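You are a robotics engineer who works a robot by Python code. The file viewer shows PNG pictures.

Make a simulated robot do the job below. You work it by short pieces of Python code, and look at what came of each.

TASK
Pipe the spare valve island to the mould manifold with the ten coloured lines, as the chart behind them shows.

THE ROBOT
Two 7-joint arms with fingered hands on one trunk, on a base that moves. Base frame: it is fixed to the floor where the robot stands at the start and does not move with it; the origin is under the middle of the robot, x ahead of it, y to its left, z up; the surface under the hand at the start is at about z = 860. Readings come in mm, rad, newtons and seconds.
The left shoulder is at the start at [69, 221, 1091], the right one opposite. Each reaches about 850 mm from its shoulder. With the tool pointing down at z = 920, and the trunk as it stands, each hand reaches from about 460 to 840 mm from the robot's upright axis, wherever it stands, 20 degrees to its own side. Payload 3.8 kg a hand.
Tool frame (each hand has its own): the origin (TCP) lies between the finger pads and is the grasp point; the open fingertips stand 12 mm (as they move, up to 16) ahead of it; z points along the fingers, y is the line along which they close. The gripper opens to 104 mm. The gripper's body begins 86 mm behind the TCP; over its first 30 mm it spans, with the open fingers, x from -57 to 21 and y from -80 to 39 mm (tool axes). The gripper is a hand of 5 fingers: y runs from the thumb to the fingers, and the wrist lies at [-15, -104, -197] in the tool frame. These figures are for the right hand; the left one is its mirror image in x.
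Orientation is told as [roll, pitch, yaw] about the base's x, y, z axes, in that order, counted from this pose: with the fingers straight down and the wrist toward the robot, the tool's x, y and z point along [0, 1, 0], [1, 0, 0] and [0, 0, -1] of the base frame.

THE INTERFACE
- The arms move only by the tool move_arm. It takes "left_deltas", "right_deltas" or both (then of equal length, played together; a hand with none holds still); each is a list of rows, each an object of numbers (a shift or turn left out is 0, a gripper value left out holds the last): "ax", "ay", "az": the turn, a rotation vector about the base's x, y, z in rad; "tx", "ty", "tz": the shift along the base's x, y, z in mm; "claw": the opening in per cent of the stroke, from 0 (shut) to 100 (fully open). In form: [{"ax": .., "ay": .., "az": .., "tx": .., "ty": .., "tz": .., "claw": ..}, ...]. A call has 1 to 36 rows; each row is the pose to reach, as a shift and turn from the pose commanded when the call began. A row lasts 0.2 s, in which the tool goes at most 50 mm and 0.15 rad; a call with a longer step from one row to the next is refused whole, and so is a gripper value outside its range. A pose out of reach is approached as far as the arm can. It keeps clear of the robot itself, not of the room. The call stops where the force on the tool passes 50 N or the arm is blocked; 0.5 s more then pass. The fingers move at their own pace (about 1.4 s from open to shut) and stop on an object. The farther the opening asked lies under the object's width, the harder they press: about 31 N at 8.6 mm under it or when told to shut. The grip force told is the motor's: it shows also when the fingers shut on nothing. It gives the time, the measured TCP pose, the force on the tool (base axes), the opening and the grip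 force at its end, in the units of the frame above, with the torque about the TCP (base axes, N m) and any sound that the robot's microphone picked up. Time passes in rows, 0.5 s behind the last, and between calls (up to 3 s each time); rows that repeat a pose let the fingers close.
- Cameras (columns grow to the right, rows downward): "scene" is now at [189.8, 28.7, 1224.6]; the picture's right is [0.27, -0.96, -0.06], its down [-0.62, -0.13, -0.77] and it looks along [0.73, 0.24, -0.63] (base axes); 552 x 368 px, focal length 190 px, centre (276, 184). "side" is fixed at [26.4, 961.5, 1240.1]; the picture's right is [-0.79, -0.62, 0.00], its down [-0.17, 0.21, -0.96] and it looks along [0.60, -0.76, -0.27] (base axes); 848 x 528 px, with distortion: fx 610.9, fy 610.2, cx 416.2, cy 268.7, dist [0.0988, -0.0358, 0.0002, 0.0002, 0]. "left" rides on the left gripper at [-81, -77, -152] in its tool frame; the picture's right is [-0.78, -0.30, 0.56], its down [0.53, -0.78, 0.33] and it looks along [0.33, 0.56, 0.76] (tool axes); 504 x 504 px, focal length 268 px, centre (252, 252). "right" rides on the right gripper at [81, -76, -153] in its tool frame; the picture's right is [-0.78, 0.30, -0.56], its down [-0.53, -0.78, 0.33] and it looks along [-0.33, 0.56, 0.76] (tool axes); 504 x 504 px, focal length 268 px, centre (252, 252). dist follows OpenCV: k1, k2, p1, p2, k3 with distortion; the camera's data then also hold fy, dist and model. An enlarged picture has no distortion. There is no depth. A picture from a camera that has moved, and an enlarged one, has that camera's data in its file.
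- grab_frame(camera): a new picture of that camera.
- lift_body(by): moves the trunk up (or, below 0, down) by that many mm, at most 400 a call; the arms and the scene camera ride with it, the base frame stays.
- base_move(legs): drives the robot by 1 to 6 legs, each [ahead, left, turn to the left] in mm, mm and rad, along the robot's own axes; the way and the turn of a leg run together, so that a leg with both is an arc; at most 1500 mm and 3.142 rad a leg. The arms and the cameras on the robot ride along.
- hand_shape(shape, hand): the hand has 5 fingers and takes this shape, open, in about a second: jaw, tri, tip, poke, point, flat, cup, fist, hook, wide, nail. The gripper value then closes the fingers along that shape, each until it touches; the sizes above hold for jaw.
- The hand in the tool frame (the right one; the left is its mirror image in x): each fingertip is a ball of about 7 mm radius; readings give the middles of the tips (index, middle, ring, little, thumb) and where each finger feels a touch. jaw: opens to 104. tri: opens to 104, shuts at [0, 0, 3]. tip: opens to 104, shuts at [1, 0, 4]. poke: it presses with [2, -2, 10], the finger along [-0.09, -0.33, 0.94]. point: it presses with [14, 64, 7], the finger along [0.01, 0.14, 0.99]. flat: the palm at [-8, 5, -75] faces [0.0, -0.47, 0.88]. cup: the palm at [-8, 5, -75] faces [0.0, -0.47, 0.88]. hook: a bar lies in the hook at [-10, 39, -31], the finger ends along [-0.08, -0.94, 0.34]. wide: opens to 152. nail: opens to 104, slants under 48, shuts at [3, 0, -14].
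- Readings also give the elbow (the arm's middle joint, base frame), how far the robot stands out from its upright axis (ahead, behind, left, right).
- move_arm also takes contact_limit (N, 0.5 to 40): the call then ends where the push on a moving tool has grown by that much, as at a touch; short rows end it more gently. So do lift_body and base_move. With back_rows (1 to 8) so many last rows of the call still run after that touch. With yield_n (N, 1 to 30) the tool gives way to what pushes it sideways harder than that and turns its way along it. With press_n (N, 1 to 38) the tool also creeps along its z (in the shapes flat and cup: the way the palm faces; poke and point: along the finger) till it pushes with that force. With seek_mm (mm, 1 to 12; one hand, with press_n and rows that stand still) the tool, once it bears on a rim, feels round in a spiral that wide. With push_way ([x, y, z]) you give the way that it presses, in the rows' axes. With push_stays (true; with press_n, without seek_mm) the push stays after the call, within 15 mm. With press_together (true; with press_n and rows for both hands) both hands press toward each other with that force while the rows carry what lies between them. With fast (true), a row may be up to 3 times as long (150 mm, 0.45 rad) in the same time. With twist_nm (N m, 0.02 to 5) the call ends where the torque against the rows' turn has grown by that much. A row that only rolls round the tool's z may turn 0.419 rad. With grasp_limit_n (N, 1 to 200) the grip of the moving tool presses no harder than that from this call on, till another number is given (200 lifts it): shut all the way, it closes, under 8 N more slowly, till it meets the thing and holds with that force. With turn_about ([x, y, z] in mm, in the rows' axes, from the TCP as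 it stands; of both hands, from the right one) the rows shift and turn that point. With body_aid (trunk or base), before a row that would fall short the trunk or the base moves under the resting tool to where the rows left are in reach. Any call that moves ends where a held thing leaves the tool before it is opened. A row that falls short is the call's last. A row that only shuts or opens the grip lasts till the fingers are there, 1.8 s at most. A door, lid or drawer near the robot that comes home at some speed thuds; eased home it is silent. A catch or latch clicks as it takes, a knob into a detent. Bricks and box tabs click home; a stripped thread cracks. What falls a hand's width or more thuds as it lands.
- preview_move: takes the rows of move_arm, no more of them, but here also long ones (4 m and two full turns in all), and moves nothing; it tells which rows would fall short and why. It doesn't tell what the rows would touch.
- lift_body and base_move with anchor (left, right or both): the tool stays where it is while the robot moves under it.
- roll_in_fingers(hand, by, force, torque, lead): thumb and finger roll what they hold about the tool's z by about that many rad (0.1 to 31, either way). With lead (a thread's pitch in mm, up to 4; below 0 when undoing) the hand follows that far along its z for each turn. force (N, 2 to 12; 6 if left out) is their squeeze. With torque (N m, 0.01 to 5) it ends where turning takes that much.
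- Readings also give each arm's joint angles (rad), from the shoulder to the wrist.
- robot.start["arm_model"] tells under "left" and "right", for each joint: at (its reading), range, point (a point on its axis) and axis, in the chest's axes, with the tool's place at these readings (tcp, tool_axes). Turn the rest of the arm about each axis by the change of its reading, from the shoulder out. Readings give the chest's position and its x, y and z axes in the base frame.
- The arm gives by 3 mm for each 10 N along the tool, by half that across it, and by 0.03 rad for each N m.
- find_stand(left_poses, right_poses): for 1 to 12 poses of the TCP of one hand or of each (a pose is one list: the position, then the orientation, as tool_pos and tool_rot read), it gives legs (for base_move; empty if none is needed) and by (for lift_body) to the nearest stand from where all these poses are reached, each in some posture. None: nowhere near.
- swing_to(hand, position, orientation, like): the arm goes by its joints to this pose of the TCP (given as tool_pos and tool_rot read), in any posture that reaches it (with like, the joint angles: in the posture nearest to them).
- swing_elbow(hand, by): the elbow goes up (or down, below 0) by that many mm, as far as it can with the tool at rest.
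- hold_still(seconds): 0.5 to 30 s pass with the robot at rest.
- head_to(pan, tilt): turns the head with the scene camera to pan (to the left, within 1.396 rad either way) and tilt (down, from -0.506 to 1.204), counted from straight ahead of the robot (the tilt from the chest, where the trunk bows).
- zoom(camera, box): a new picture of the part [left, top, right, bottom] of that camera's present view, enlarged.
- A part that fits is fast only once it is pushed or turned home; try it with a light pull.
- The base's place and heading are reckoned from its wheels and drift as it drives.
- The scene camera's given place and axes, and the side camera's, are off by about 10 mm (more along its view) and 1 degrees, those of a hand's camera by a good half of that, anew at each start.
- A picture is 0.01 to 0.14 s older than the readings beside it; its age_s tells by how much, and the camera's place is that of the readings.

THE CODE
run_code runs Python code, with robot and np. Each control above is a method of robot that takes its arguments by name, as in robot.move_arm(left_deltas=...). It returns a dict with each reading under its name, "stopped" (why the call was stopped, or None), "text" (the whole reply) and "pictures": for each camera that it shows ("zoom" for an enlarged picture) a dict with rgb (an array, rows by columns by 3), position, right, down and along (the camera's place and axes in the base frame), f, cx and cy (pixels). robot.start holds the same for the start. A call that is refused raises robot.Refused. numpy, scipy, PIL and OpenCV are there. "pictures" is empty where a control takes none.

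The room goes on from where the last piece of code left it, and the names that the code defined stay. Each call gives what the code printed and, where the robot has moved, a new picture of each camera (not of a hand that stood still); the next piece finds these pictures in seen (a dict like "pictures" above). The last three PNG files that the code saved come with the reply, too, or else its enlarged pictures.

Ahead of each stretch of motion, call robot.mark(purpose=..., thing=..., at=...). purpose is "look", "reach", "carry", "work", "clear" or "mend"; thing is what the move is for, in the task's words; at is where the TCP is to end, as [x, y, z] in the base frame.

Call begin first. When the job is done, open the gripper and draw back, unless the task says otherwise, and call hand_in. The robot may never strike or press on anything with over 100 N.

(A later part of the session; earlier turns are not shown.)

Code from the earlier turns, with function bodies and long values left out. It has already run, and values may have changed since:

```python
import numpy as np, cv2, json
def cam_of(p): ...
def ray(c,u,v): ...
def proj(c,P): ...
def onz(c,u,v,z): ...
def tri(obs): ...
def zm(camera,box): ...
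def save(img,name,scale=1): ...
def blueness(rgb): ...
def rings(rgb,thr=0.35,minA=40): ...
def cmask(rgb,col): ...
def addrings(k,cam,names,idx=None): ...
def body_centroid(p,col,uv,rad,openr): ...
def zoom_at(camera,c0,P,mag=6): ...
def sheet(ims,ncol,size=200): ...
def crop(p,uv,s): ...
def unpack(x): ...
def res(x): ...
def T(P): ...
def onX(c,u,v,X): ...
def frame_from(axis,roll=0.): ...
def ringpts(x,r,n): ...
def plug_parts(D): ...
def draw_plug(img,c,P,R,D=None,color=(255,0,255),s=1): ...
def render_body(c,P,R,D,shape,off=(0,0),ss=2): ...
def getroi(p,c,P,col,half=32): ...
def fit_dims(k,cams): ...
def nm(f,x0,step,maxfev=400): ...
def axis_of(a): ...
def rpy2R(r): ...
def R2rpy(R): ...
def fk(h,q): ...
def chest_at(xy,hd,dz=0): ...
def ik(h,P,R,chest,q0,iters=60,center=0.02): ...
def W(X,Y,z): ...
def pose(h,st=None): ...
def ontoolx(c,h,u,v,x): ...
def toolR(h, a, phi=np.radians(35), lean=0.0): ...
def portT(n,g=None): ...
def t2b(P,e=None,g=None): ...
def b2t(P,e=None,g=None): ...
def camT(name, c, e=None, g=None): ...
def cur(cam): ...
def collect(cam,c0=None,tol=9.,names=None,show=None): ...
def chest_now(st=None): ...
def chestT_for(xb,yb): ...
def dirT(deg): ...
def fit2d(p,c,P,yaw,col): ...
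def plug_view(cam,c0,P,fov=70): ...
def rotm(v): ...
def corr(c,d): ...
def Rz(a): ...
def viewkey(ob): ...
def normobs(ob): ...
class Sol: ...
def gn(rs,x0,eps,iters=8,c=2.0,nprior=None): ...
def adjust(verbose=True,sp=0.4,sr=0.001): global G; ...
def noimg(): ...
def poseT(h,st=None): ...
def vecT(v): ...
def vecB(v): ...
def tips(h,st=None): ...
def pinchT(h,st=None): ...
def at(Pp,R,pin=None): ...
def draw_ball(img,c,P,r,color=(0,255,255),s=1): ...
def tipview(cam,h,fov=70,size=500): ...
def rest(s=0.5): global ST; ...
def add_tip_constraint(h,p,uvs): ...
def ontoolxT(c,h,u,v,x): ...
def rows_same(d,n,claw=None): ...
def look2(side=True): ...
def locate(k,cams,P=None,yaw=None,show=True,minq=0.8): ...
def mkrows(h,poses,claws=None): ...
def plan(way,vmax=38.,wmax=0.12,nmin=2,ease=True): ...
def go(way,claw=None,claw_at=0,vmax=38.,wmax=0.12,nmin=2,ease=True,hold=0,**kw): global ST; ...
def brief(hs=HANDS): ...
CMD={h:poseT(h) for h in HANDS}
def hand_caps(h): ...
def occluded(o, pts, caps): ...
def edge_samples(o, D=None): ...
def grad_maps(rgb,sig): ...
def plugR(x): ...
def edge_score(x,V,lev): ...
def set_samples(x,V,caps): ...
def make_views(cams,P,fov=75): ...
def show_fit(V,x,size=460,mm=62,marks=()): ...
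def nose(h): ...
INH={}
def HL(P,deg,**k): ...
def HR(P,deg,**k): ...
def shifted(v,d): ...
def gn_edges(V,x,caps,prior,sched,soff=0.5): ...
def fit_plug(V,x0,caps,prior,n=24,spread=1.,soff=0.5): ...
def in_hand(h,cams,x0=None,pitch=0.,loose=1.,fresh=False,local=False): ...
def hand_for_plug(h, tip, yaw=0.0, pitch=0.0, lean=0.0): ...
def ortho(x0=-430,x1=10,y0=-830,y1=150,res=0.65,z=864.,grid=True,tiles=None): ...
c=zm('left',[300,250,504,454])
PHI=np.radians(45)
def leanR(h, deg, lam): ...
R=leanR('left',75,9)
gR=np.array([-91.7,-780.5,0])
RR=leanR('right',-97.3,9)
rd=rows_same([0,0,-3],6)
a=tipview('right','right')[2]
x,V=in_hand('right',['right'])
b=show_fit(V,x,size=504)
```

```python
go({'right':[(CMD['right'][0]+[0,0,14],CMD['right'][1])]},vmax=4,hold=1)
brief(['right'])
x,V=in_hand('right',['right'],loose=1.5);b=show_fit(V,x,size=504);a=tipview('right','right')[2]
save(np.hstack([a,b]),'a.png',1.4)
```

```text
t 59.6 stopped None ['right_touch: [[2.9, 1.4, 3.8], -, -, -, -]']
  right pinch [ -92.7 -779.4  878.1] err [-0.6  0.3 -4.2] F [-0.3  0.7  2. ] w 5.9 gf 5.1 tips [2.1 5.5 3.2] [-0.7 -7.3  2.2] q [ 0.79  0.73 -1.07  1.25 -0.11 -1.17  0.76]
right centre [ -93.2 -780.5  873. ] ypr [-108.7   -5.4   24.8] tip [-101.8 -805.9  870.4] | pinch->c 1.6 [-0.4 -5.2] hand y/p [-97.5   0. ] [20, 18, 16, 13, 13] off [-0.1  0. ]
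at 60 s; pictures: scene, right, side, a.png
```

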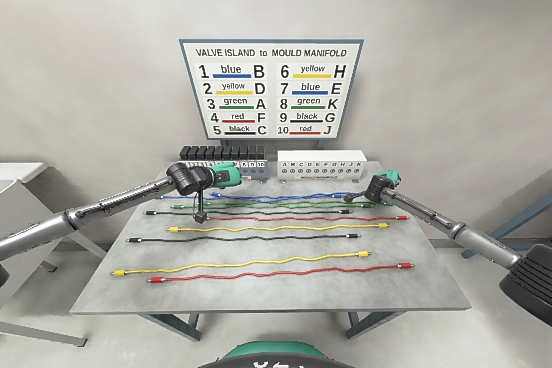

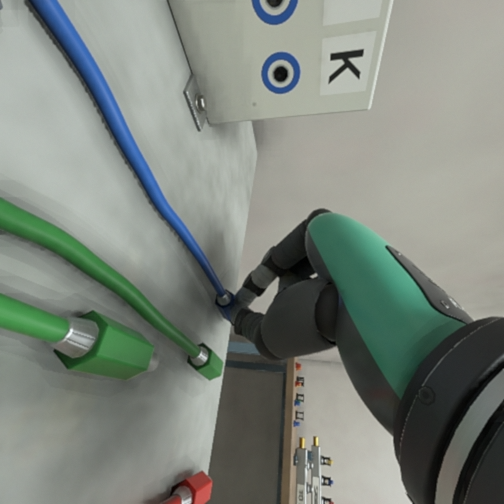

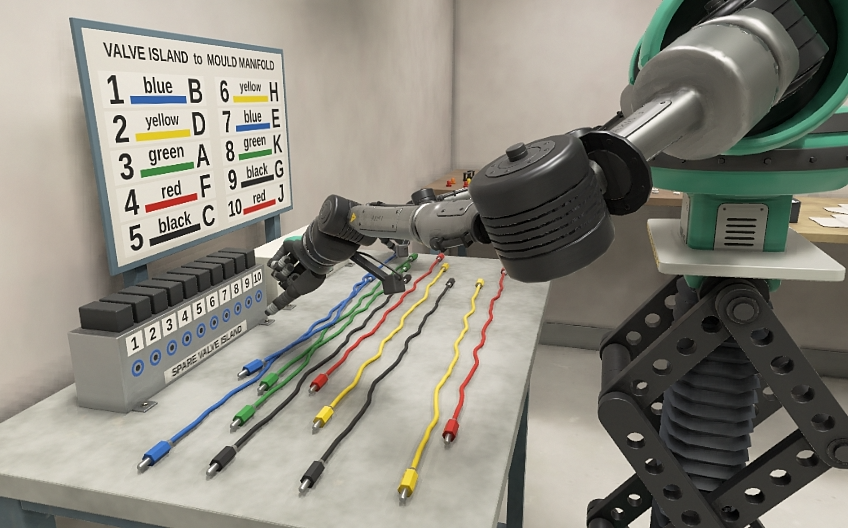

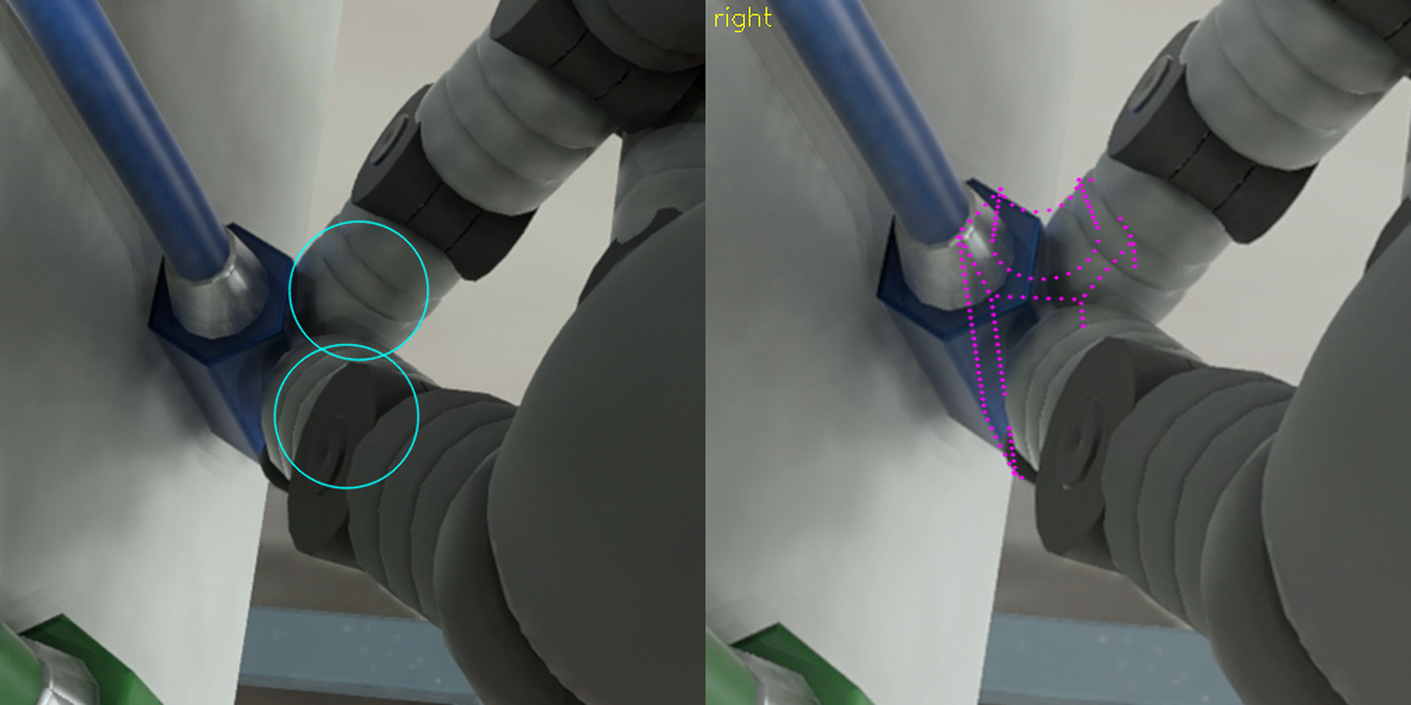

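```python
PHI=np.radians(48)
o=locate((0,'R'),['right','scene'],[-93,-781,867.5],np.radians(-96))
gR=np.array([-92.8,-778.5,0]);RR=leanR('right',-96,-1)
CMD['right']=poseT('right')
go({'right':[at(gR+[0,0,881],RR),at(gR+[0,0,870],RR)]},claw={'right':24},vmax=[1,4],grasp_limit_n=5)
brief(['right'])
ST=robot.move_arm(right_deltas=rows_same([0,0,-2],4)+rows_same([0,0,-2],7,0),grasp_limit_n=5,press_n=6,push_way=[0,0,-1]);CMD['right']=poseT('right');brief(['right'])
INH.pop('right',None)
x,V=in_hand('right',['right']);a=show_fit(V,x,size=504)
go({'right':[(CMD['right'][0]+[6,0,7],CMD['right'][1]),(CMD['right'][0]+[26,2,11],CMD['right'][1])]},vmax=[3,7],hold=1)
brief(['right'])
x,V=in_hand('right',['right'],loose=1.3);b=show_fit(V,x,size=504)
save(np.hstack([a,b]),'a.png',1.4)
```

```text
(0, 'R') right [ -88.2 -719.3  867.5] -77.6 0.72
t 61.4 stopped None []
  right pinch [ -91.1 -778.8  868.4] err [ 1.7 -0.3 -1.6] F [ 0.6  1.1 -0.1] w 26.6 gf 0.0 tips [-0.8 20.2  4.5] [  0.4 -21.4   2.9] q [ 0.84  0.67 -1.08  1.15  0.01 -1.18  0.55]
t 64.0 stopped None ['left_mean force: [-0.03, 0.1, -0.1]', 'right_mean force: [0.83, 0.74, 6.61]', 'right_touch: [[1.0, 11.1, 8.4], -, -, -, [1.7, -7.4, 3.5]]']
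  right pinch [ -90.2 -779.1  867.8] err [0. 0. 0.] F [1.1 0.1 5.3] w 9.0 gf 5.3 tips [-0.1 13.2  4. ] [  0.3 -12.8   3. ] q [ 0.84  0.66 -1.08  1.14  0.   -1.18  0.55]
right centre [ -91.8 -781.5  866.6] ypr [-91.2  -2.2   2.6] tip [ -92.4 -808.5  865.6] | pinch->c 2.5 [-1.4 -1.2] hand y/p [-96.1  -0. ] [43, 43, 43, 43, 43] off [-0.   0.1]
t 66.1 stopped None ['right_touch: [[0.7, 7.0, 5.4], -, -, -, [1.0, -8.7, 4.5]]']
  right pinch [ -65.1 -777.4  876.2] err [-1.  -0.2 -2.6] F [-0.9 -0.9  0.3] w 6.7 gf 2.4 tips [ 1.  12.   4.8] [  0.3 -12.8   3. ] q [ 0.91  0.58 -1.07  1.    0.01 -1.14  0.5 ]
right centre [ -66.9 -778.1  873.8] ypr [-92.8  -0.4   4.5] tip [ -68.2 -805.   873.6] | pinch->c 0.8 [-1.7 -2.4] hand y/p [-95.9  -0.3] [47, 46, 46, 46, 31] off [-0.1  0.1]
at 66 s; pictures: scene, right, side, a.png
```

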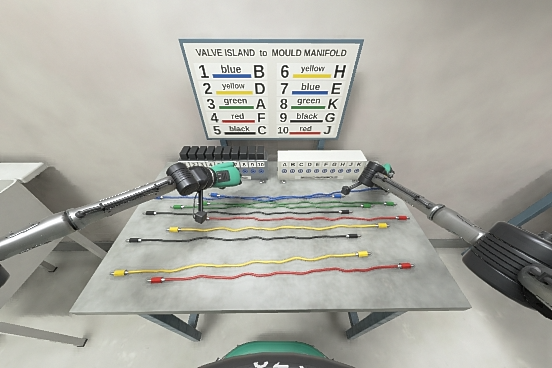

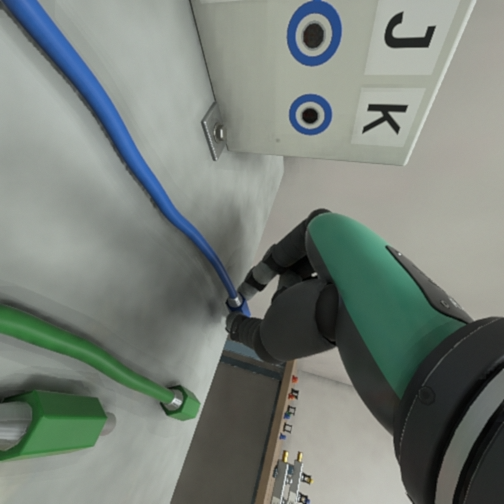

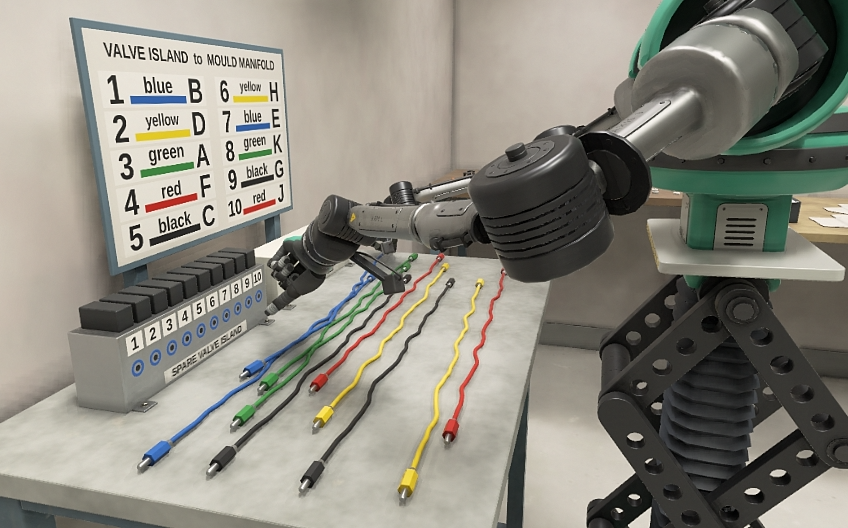

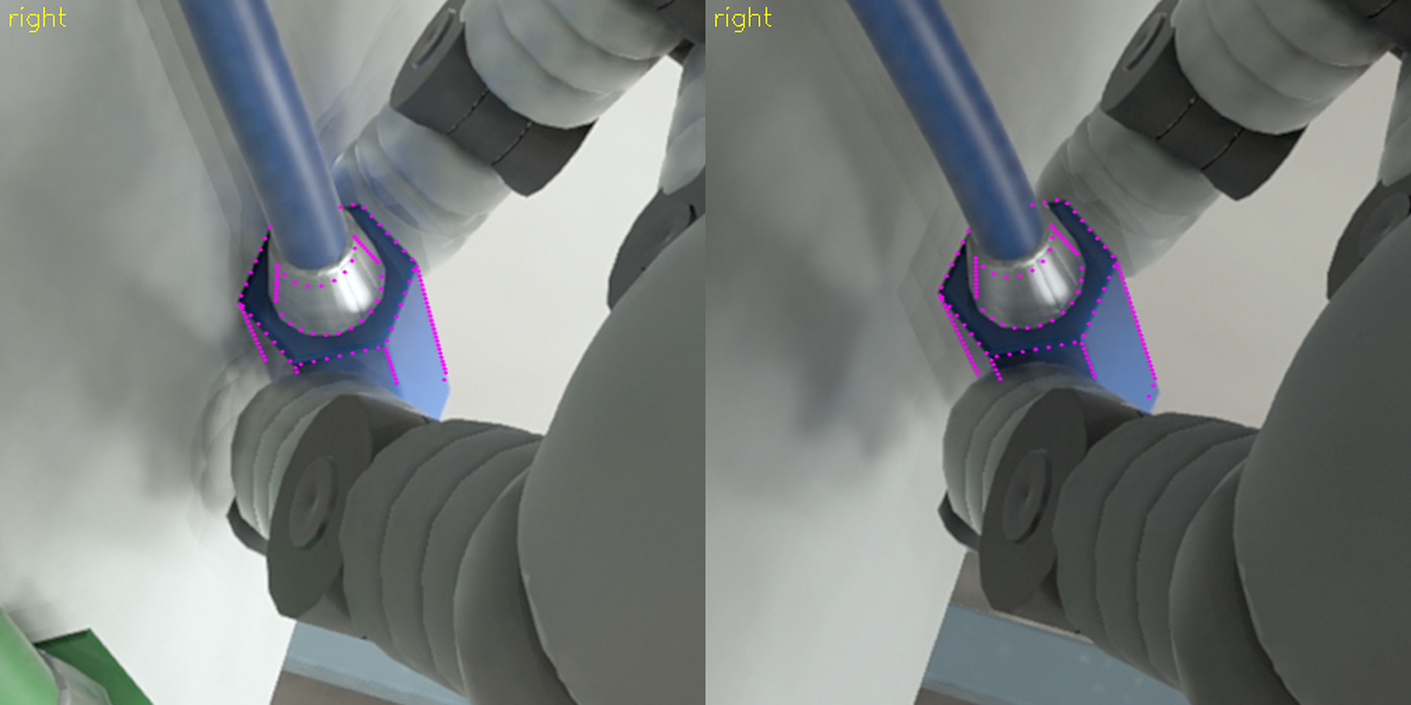

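```python
ims=[]
for lim in [10,20]:
    ST=robot.move_arm(right_deltas=rows_same([0,0,0],5,0),grasp_limit_n=lim);brief(['right'])
    x,V=in_hand('right',['right']);ims.append(show_fit(V,x,size=504))
    if ST['stopped'] or ST['right_grip_width']<2: break
save(np.hstack(ims),'a.png',1.4)
```

```text
t 67.2 stopped None ['left_mean force: [-0.04, 0.19, 0.15]', 'right_mean force: [-0.1, 0.04, -0.18]', 'right_touch: [[0.6, 7.2, 4.9], -, -, -, [2.0, -7.3, 4.1]]']
  right pinch [ -65.2 -777.2  875.8] err [-1.  -0.1 -3. ] F [-0.5 -0.1 -0.3] w 8.6 gf 4.8 tips [ 1.6 11.4  3.5] [  1.4 -13.4   3. ] q [ 0.91  0.58 -1.07  1.    0.01 -1.13  0.5 ]
right centre [ -67.2 -777.7  873.5] ypr [-92.4   0.3   8.1] tip [ -68.3 -804.7  873.7] | pinch->c 0.5 [-1.9 -2.2] hand y/p [-95.9  -0.3] [47, 47, 47, 47, 47] off [-0.   0.1]
t 68.3 stopped None ['left_mean force: [0.18, -0.05, 0.04]', 'right_mean force: [0.21, -0.19, -0.25]', 'right_touch: [[1.9, 6.9, 5.8], -, -, -, [1.3, -7.0, 4.2]]']
  right pinch [ -65.2 -777.1  875.8] err [-1. -0. -3.] F [-0.2 -0.   0. ] w 6.3 gf 8.9 tips [ 1.1 10.7  5.2] [  0.2 -12.3   2.7] q [ 0.91  0.58 -1.07  1.    0.01 -1.13  0.5 ]
right centre [ -67.1 -777.7  873. ] ypr [-94.4   0.2   3.8] tip [ -69.2 -804.6  873.2] | pinch->c 0.7 [-1.9 -2.7] hand y/p [-95.9  -0.3] [47, 47, 47, 47, 47] off [-0.1  0.1]
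at 68 s; pictures: scene, side, a.png
```

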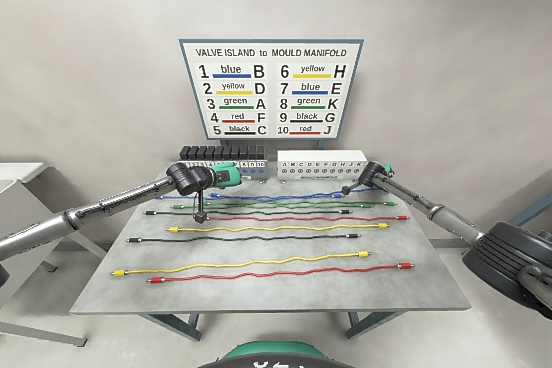

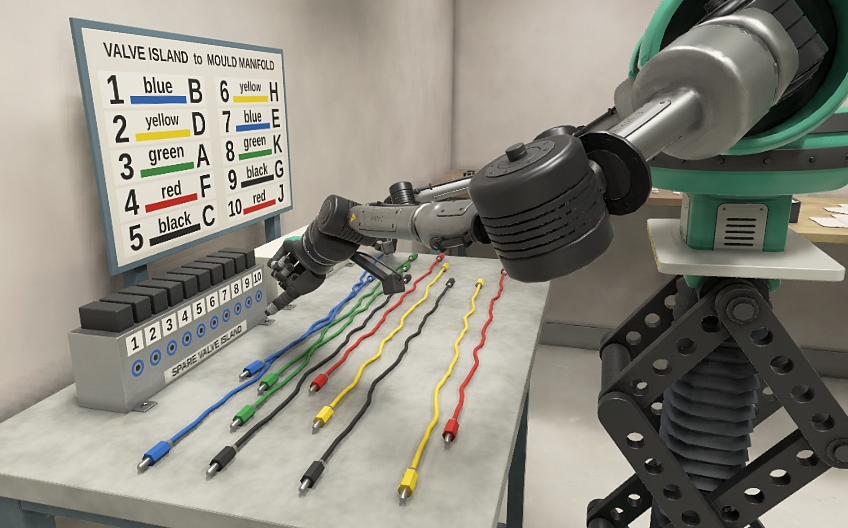

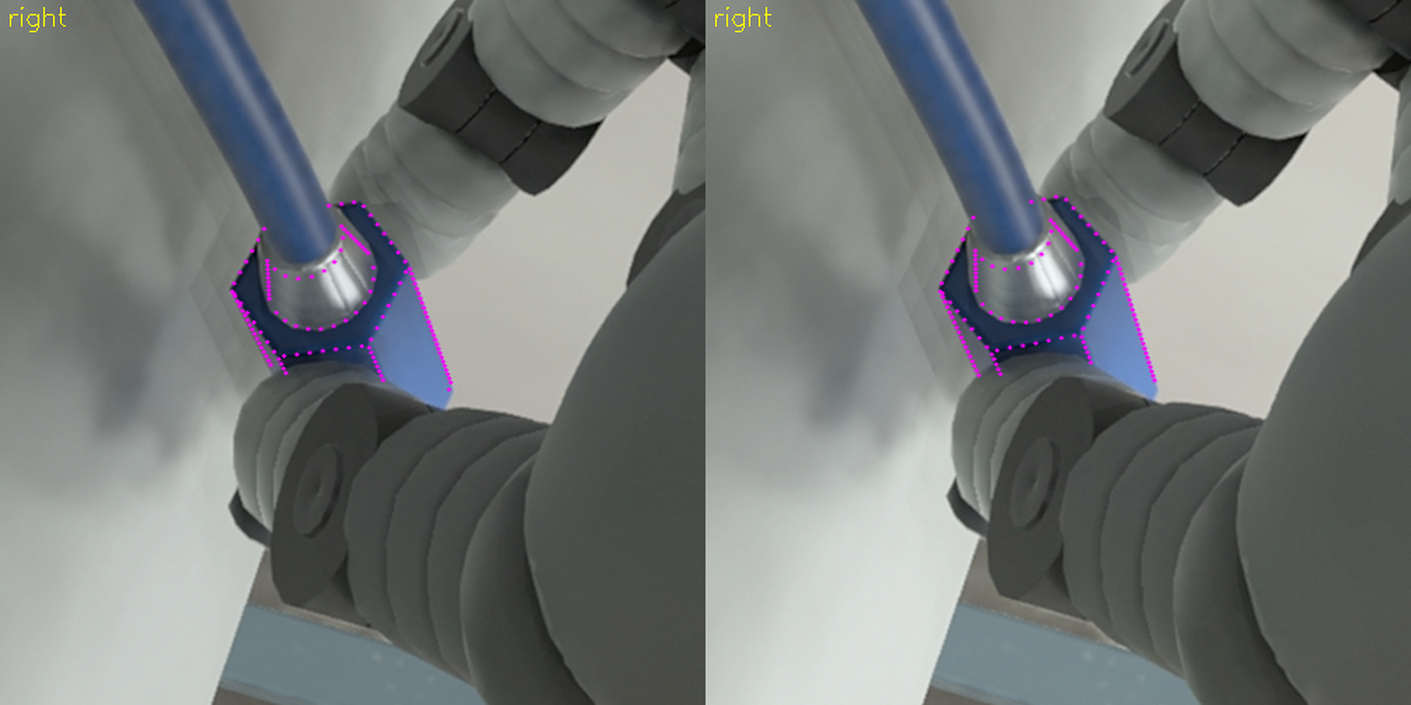

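```python
ims=[]
for s in [1,1.5]:
    rest(s);brief(['right'])
    x,V=in_hand('right',['right']);ims.append(show_fit(V,x,size=504))
    if ST['right_grip_width']<2: break
save(np.hstack(ims),'a.png',1.4)
```

```text
t 69.3 stopped None ['left_mean force: [-0.22, -0.01, -0.07]', 'right_mean force: [0.11, 0.05, -0.14]', 'right_touch: [[2.2, 7.1, 5.1], -, -, -, [2.5, -6.6, 3.9]]']
  right pinch [ -65.2 -777.1  875.8] err [-1. -0. -3.] F [ 0.7  0.  -0.2] w 6.3 gf 9.3 tips [ 1.1 10.7  5.2] [  0.2 -12.3   2.7] q [ 0.91  0.58 -1.07  1.    0.01 -1.13  0.5 ]
right centre [ -67.2 -777.6  873. ] ypr [-94.3   0.2   3.6] tip [ -69.2 -804.5  873.1] | pinch->c 0.6 [-1.9 -2.7] hand y/p [-95.9  -0.3] [47, 47, 47, 47, 47] off [-0.   0.1]
t 70.8 stopped None ['left_mean force: [0.07, 0.03, 0.08]', 'right_mean force: [-0.01, 0.01, -0.01]', 'right_touch: [[2.8, 6.8, 5.6], -, -, -, [2.1, -7.2, 4.9]]']
  right pinch [ -65.2 -777.1  875.8] err [-1. -0. -3.] F [-0.9  0.2 -0.6] w 6.3 gf 9.0 tips [ 1.1 10.7  5.2] [  0.2 -12.3   2.7] q [ 0.91  0.58 -1.07  1.    0.01 -1.13  0.5 ]
right centre [ -67.2 -777.6  873. ] ypr [-94.2   0.2   3.7] tip [ -69.2 -804.6  873.1] | pinch->c 0.6 [-1.9 -2.7] hand y/p [-95.9  -0.3] [47, 47, 47, 47, 47] off [-0.   0.1]
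at 71 s; pictures: scene, side, a.png
```

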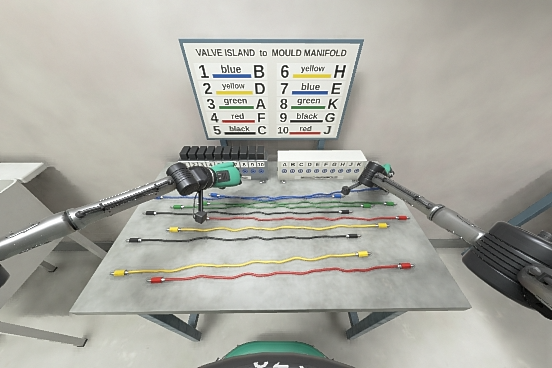

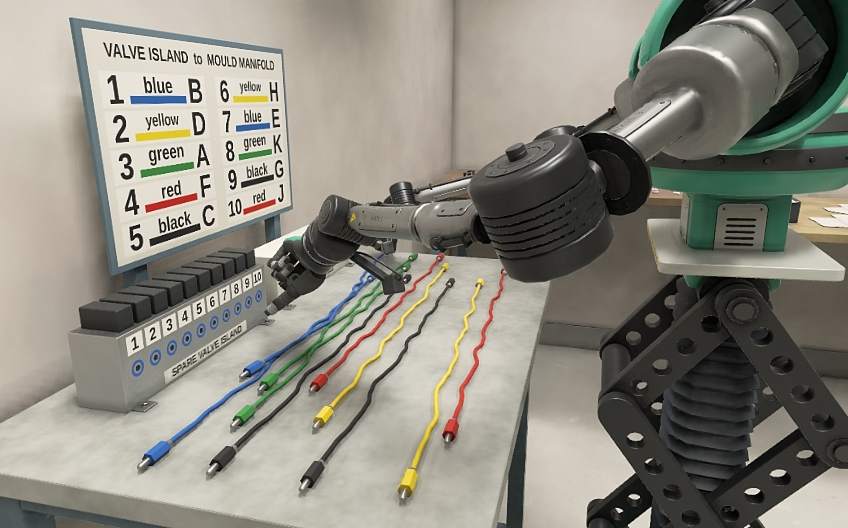

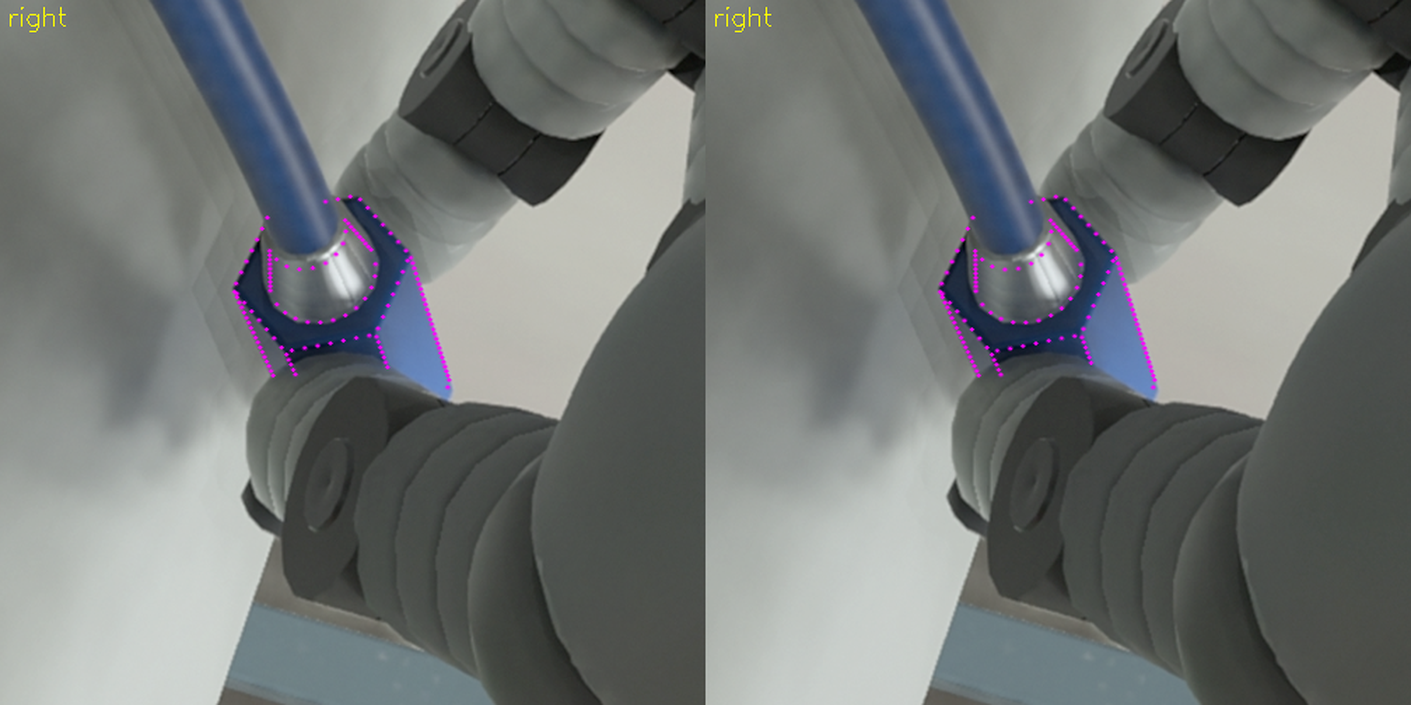

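```python
o=locate((2,'R'),['right','scene'])
A=np.array([-123.,-757,0]);RR=leanR('right',-92,0)
CMD['right']=poseT('right')
go({'right':[at([-85,-772,888],leanR('right',-95,0)),at(A+[1.5,0,888],RR),at(A+[1.8,0,884],RR)]},vmax=[12,12,4],hold=1)
brief(['right'])
x,V=in_hand('right',['right']);a=show_fit(V,x,size=504)
save(a,'a.png',1.4)
```

```text
(2, 'R') right [-134.8 -755.   867.5] -95.4 0.88
   (2, 'R') scene [-134.7 -757.1  867.5] -95.2 0.97
   tri [-134.7 -757.1  867. ]
t 72.2 stopped stopped in row 5 (right hand): the held thing left the tool; the commanded pose is now the measured one ['stopped in row 5 (right hand): the held thing left the tool; the commanded pose is now the measured one']
  right pinch [ -92.4 -768.8  889.8] err [0. 0. 0.] F [-0.   0.2 -0.9] w 0.0 gf 5.8 tips [1.  5.  4.3] [ 0.4 -7.8  4.7] q [ 0.83  0.7  -1.05  1.24  0.   -1.22  0.52]
right centre [ -92.7 -767.9  886.9] ypr [-95.   -5.6  -1.9] tip [ -95.1 -794.6  884.3] | pinch->c -0.7 [-0.4 -2.9] hand y/p [-94.2   0. ] [15, 14, 13, 12, 12] off [ 0.  -0.1]
at 72 s; pictures: scene, right, side, a.png
```

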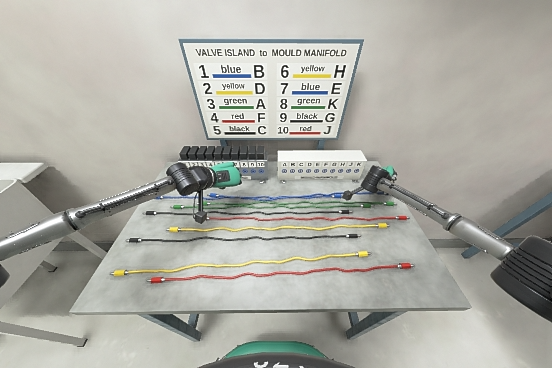

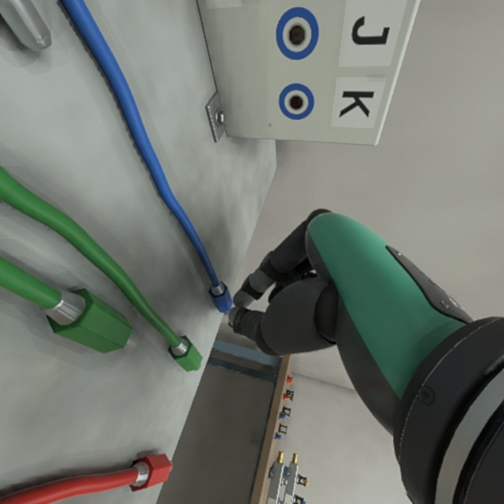

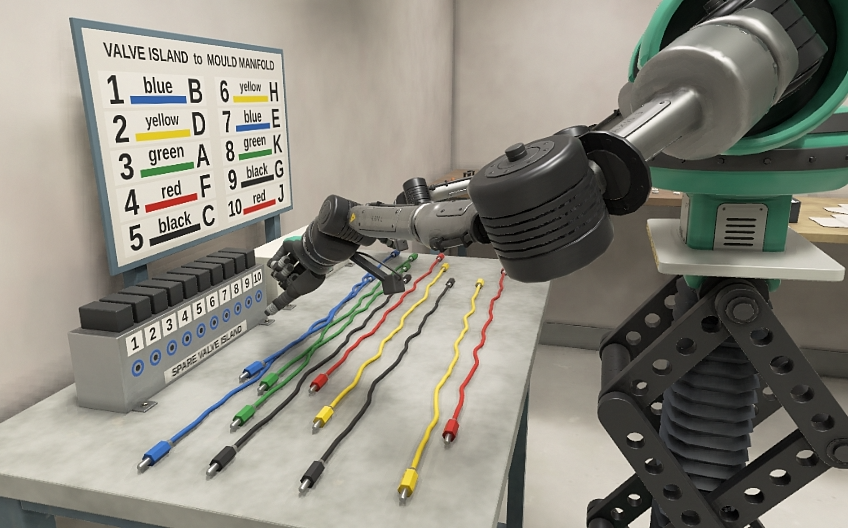

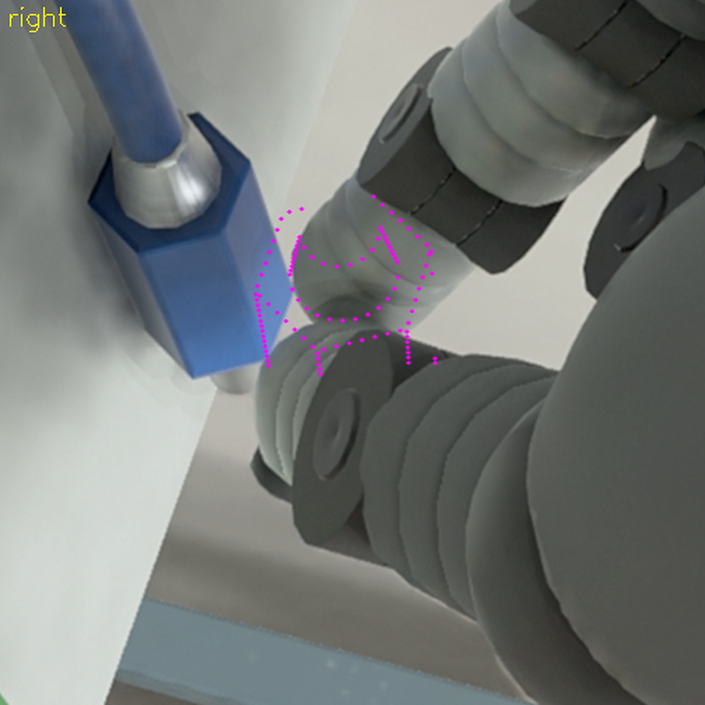

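```python
o=locate((0,'R'),['right','scene'],[-75,-772,867.5],np.radians(-93))
robot.mark(purpose='mend',thing='blue line',at=t2b([-75,-770,869]).tolist())
ST=robot.hand_shape(shape='nail',hand='right');brief(['right'])
print(ST['text'])
```

```text
(0, 'R') right [ -84.7 -776.3  867.5] -92.9 0.86
   (0, 'R') scene [-115.3 -778.9  867.5] -82.4 0.0
t 73.1 stopped None []
  right pinch [ -92.5 -769.1  889.6] err [-0.1 -0.3 -0.2] F [ 0.1 -0.5 -0.3] w 93.9 gf 0.1 tips [ 0.  50.3  5.1] [  0.5 -57.3   2.8] q [ 0.83  0.7  -1.05  1.24  0.   -1.22  0.52]
time: 73.1
left_tool_pos: [722.7, 415.4, 933.2]
left_tool_rot: [0.779, 0.015, -0.882]
left_wrist_force: [-0.3, -0.5, -0.7]
left_moment: [0.01, 0.0, -0.01]
left_grip_width: 0.0
left_gripper_force: 4.5
left_shape: tip
left_fingertips: [[-2.1, 5.0, 4.2], [8.9, -2.1, -57.5], [25.0, -5.0, -63.3], [37.6, -6.1, -68.8], [0.9, -6.2, 2.3]]
left_joint angles: [0.923, 0.885, -1.232, 1.679, 0.728, -0.504, -0.538]
left_elbow: [246.6, 498.8, 1151.0]
right_tool_pos: [951.7, -122.5, 892.0]
right_tool_rot: [-0.836, 0.001, 0.34]
right_wrist_force: [0.3, -0.4, -0.3]
right_moment: [0.03, 0.01, 0.02]
right_grip_width: 93.9
right_gripper_force: 0.1
right_shape: nail
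right_fingertips: [[0.0, 50.3, 5.1], [-8.9, -4.1, -47.3], [-24.7, -7.1, -55.1], [-36.3, -8.9, -62.6], [0.5, -57.3, 2.8]]
right_joint angles: [0.834, 0.698, -1.054, 1.239, 0.002, -1.218, 0.522]
right_elbow: [578.3, -249.6, 1115.0]
trunk travel left (down, up): [-345.0, 111.0]
robot x, y, heading: [238.0, 31.8, 0.401]
stands out: [655.0, 390.0, 504.0, 465.0]
chest position: [222.8, 24.1, 1274.5]
chest axes: [[0.9213, 0.3874, -0.0342], [-0.3876, 0.9218, 0.0001], [0.0316, 0.0132, 0.9994]]
head pan, tilt: [0.0, 0.749]
at 73 s; pictures: scene, right, side, 442_zoom.png, 444_zoom.png
```

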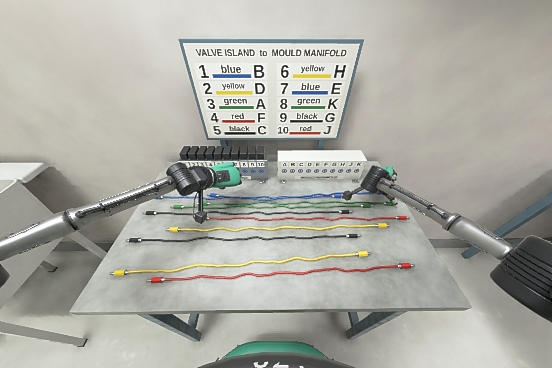

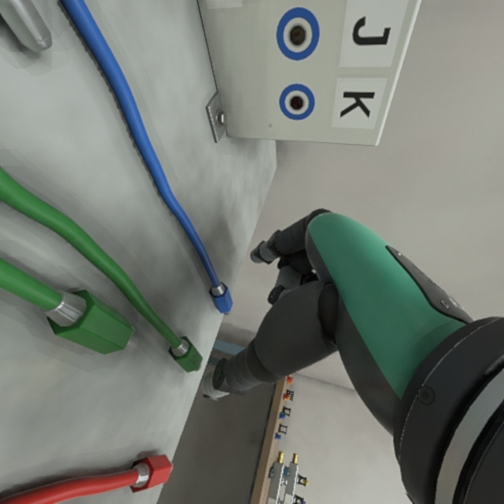

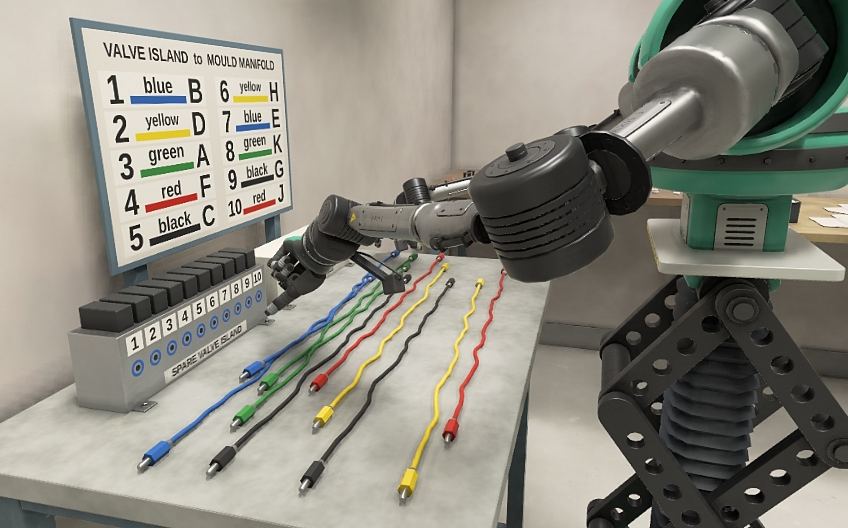

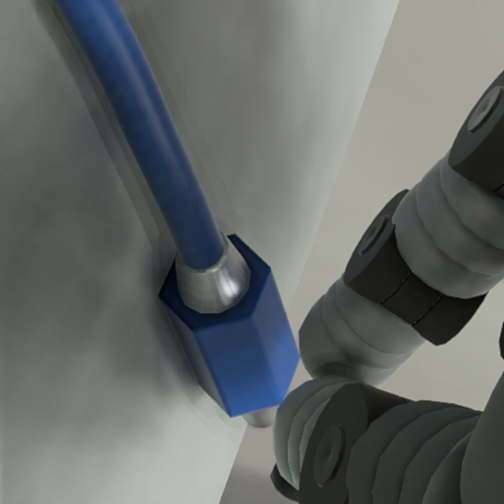

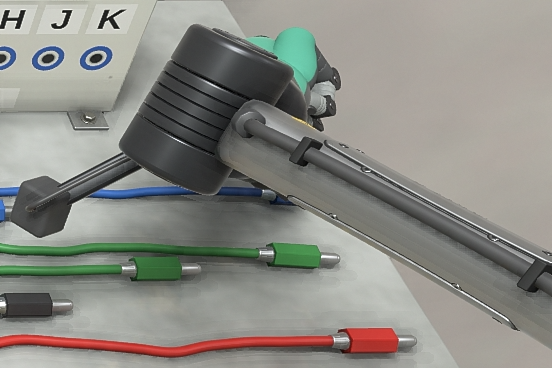

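```python
ZB=866.8
def lying(P,yaw,cams,spread=1.5,n=16,quiet=False):
    x0=np.r_[P[0],P[1],ZB,yaw,0,0]
    V=make_views(cams,x0[:3]);caps=hand_caps('left')+hand_caps('right')
    pr=lambda x:(x-x0)/[6,6,.5,.2,.03,.05]
    rng=np.random.default_rng(1)
    for v in V: v['c0']=v['c']
    rs=[gn_edges(V,x0+(i>0)*rng.normal(size=6)*np.array([1.5,1.5,0,.04,0,0])*spread,caps,pr,[2.2,1.7,1.2,1,.8,.6],.6) for i in range(n)];rs.sort(key=lambda r:-r[1])
    z,sc,C=gn_edges(V,rs[0][0][:6],caps,pr,[1,.8,.6,.5,.4,.4],.6);x=z[:6]
    if not quiet: print('lying',np.round(x[:3],1),np.round(np.degrees(x[3:]),1),int(sc),np.round(z[6:],1))
    return x,V
x,V=lying([-84,-779],np.radians(-93),['right']);a=show_fit(V,x,size=504)
PHI=np.radians(33);PIN=np.array([2.5,-0.4,-14.3])
ax=axis_of(x[3]);gR=x[:3]-ax*4;gR[2]=0;RR=leanR('right',np.degrees(x[3]),0)
CMD['right']=poseT('right')
go({'right':[at(gR+[4,3,899],leanR('right',-93,0)),at(gR+[0,0,884],RR)]},claw={'right':25},vmax=[2,4],wmax=0.035,grasp_limit_n=5,hold=2);brief(['right'])
go({'right':[at(gR+[0,0,870.5],RR)]},vmax=4,hold=1);brief(['right'])
b=tipview('right','right')[2];save(np.hstack([a,b]),'a.png',1.4)
```

```text
lying [ -85.3 -776.7  867. ] [-94.2  -0.7   0.3] 68 [0.3 0. ]
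t 79.6 stopped None ['left_mean force: [-0.24, 0.63, 0.03]', 'right_mean force: [0.25, -0.03, 0.17]']
  right pinch [ -83.1 -773.4  881.1] err [ 1.8 -0.7 -2.9] F [ 0.2 -0.3  0.8] w 26.2 gf 0.1 tips [  2.1  19.9 -13.7] [  1.4 -20.8 -15. ] q [ 0.81  0.75 -0.94  1.18  0.23 -1.02  0.47]
t 81.0 stopped None []
  right pinch [ -84.8 -773.6  869.6] err [ 0.1 -0.9 -0.9] F [ 0.1 -0.1 -0.9] w 26.2 gf 0.1 tips [  2.1  19.9 -13.7] [  1.4 -20.8 -15. ] q [ 0.79  0.73 -0.94  1.15  0.21 -0.99  0.48]
at 81 s; pictures: scene, right, side, a.png
```

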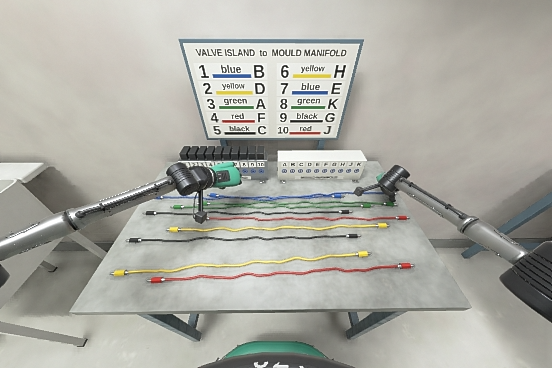

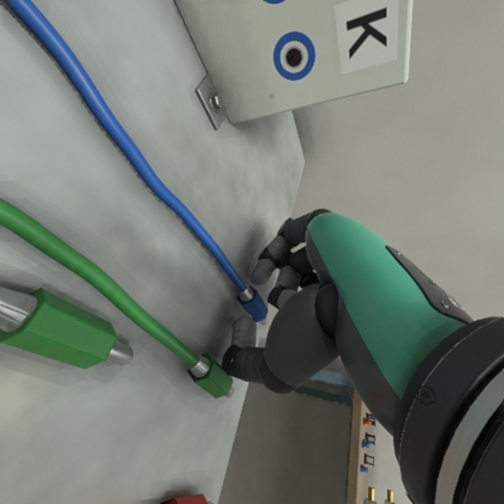

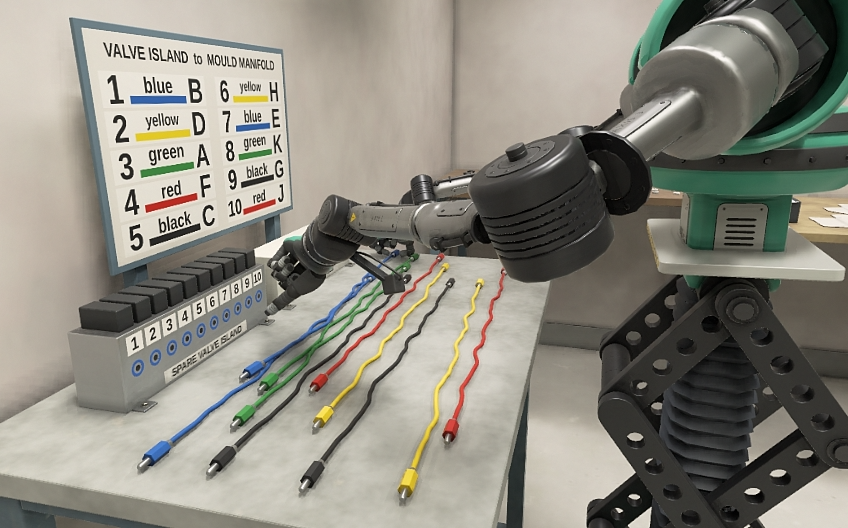

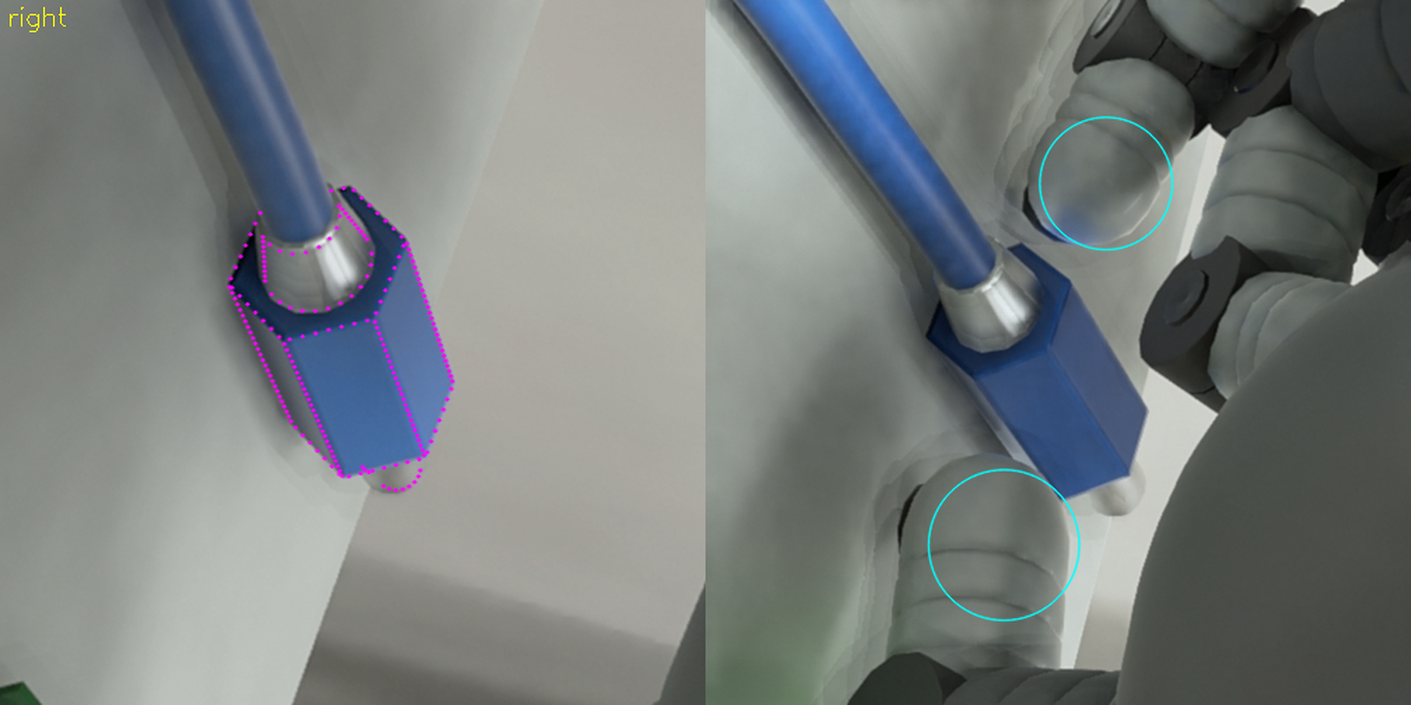

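```python
def hand_caps(h):
    P,R=poseT(h);a,b=tips(h);s=1 if h=='right' else -1
    def w(p): return P+R@np.array(p,float)
    if ST[h+'_shape']=='nail':
        idip=a+[0,17,-6.5];ipip=np.array([5*s,44,-42]);tip_=b+[0,-21,-5];tmp=np.array([0,-43,-55.])
    else:
        idip=a+[0.5*s,7.5,-15];ipip=np.array([4*s,34,-34]);tip_=b+[1*s,-12.5,-21];tmp=np.array([0,-40,-53.])
    imcp=np.array([8*s,33,-79]);tb=np.array([0,-36,-100.])
    caps=[(a,idip,7.2),(idip,idip,10.5),(idip,ipip,8.5),(ipip,imcp,10),(b,tip_,8.2),(tip_,tip_,12),(tip_,tmp,9.5),(tmp,tb,16)]
    for x,yp,zp in [(-10,35,-28),(-27,27,-35),(-43,17,-46)]:
        caps+=[([x*s,yp,zp],[x*s,yp-30,zp-2],9),([x*s,yp,zp],[x*s,yp+3,-80],9),([x*s,yp-30,zp-2],[x*s*.9,yp-38,zp-18],8)]
    caps+=[([-15*s,10,-95],[-15*s,-60,-150],36),([-15*s,-60,-150],[-15*s,-104,-197],40)]
    return [(w(p),w(q),r) for p,q,r in caps]
ST=robot.move_arm(right_deltas=rows_same([0,0,-1],4)+rows_same([0,0,-1],7,0),grasp_limit_n=5,press_n=3,push_way=[0,0,-1]);CMD['right']=poseT('right');brief(['right'])
INH.pop('right',None)
x,V=in_hand('right',['right']);a=show_fit(V,x,size=504)
go({'right':[(CMD['right'][0]+[0,0,14],CMD['right'][1])]},vmax=6,hold=3)
brief(['right'])
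x,V=in_hand('right',['right'],loose=1.5);b=show_fit(V,x,size=504)
save(np.hstack([a,b]),'a.png',1.4)
```

```text
t 83.6 stopped None ['left_mean force: [-0.13, 0.0, 0.13]', 'right_mean force: [0.56, -0.01, 2.83]', 'right_touch: [[4.1, 6.6, -10.8], -, -, -, [3.7, -8.6, -12.3]]']
  right pinch [ -84.5 -772.   868.6] err [0. 0. 0.] F [ 0.3 -1.   3.4] w 12.3 gf 5.2 tips [  3.   11.7 -14.6] [  1.4 -13.6 -15.8] q [ 0.79  0.73 -0.94  1.15  0.21 -0.99  0.49]
right centre [ -86.7 -777.2  866.9] ypr [-94.3   0.7  -0.6] tip [ -88.7 -804.1  867.2] | pinch->c 5.4 [-1.8 -1.7] hand y/p [-94.2   0.2] [52, 46, 46, 44, 44] off [-0.   0.2]
t 85.1 stopped None ['left_mean force: [0.06, 0.34, 0.04]', 'right_mean force: [-0.33, -0.35, -0.44]', 'right_touch: [[4.0, 7.3, -12.5], -, -, -, [2.8, -8.2, -11.0]]']
  right pinch [ -83.6 -772.5  881.4] err [ 0.8 -0.6 -1.2] F [-0.8  0.6 -0.2] w 10.5 gf 2.9 tips [  2.8  11.1 -13.6] [  1.9 -13.3 -14.7] q [ 0.8   0.75 -0.93  1.19  0.22 -1.02  0.47]
right centre [ -86.9 -780.6  879.9] ypr [-94.4   5.3   1. ] tip [ -89.  -807.4  882.4] | pinch->c 8.1 [-2.7 -1.5] hand y/p [-94.2   0.2] [51, 38, 38, 33, 32] off [-0.1  0.2]
at 85 s; pictures: scene, right, side, a.png
```

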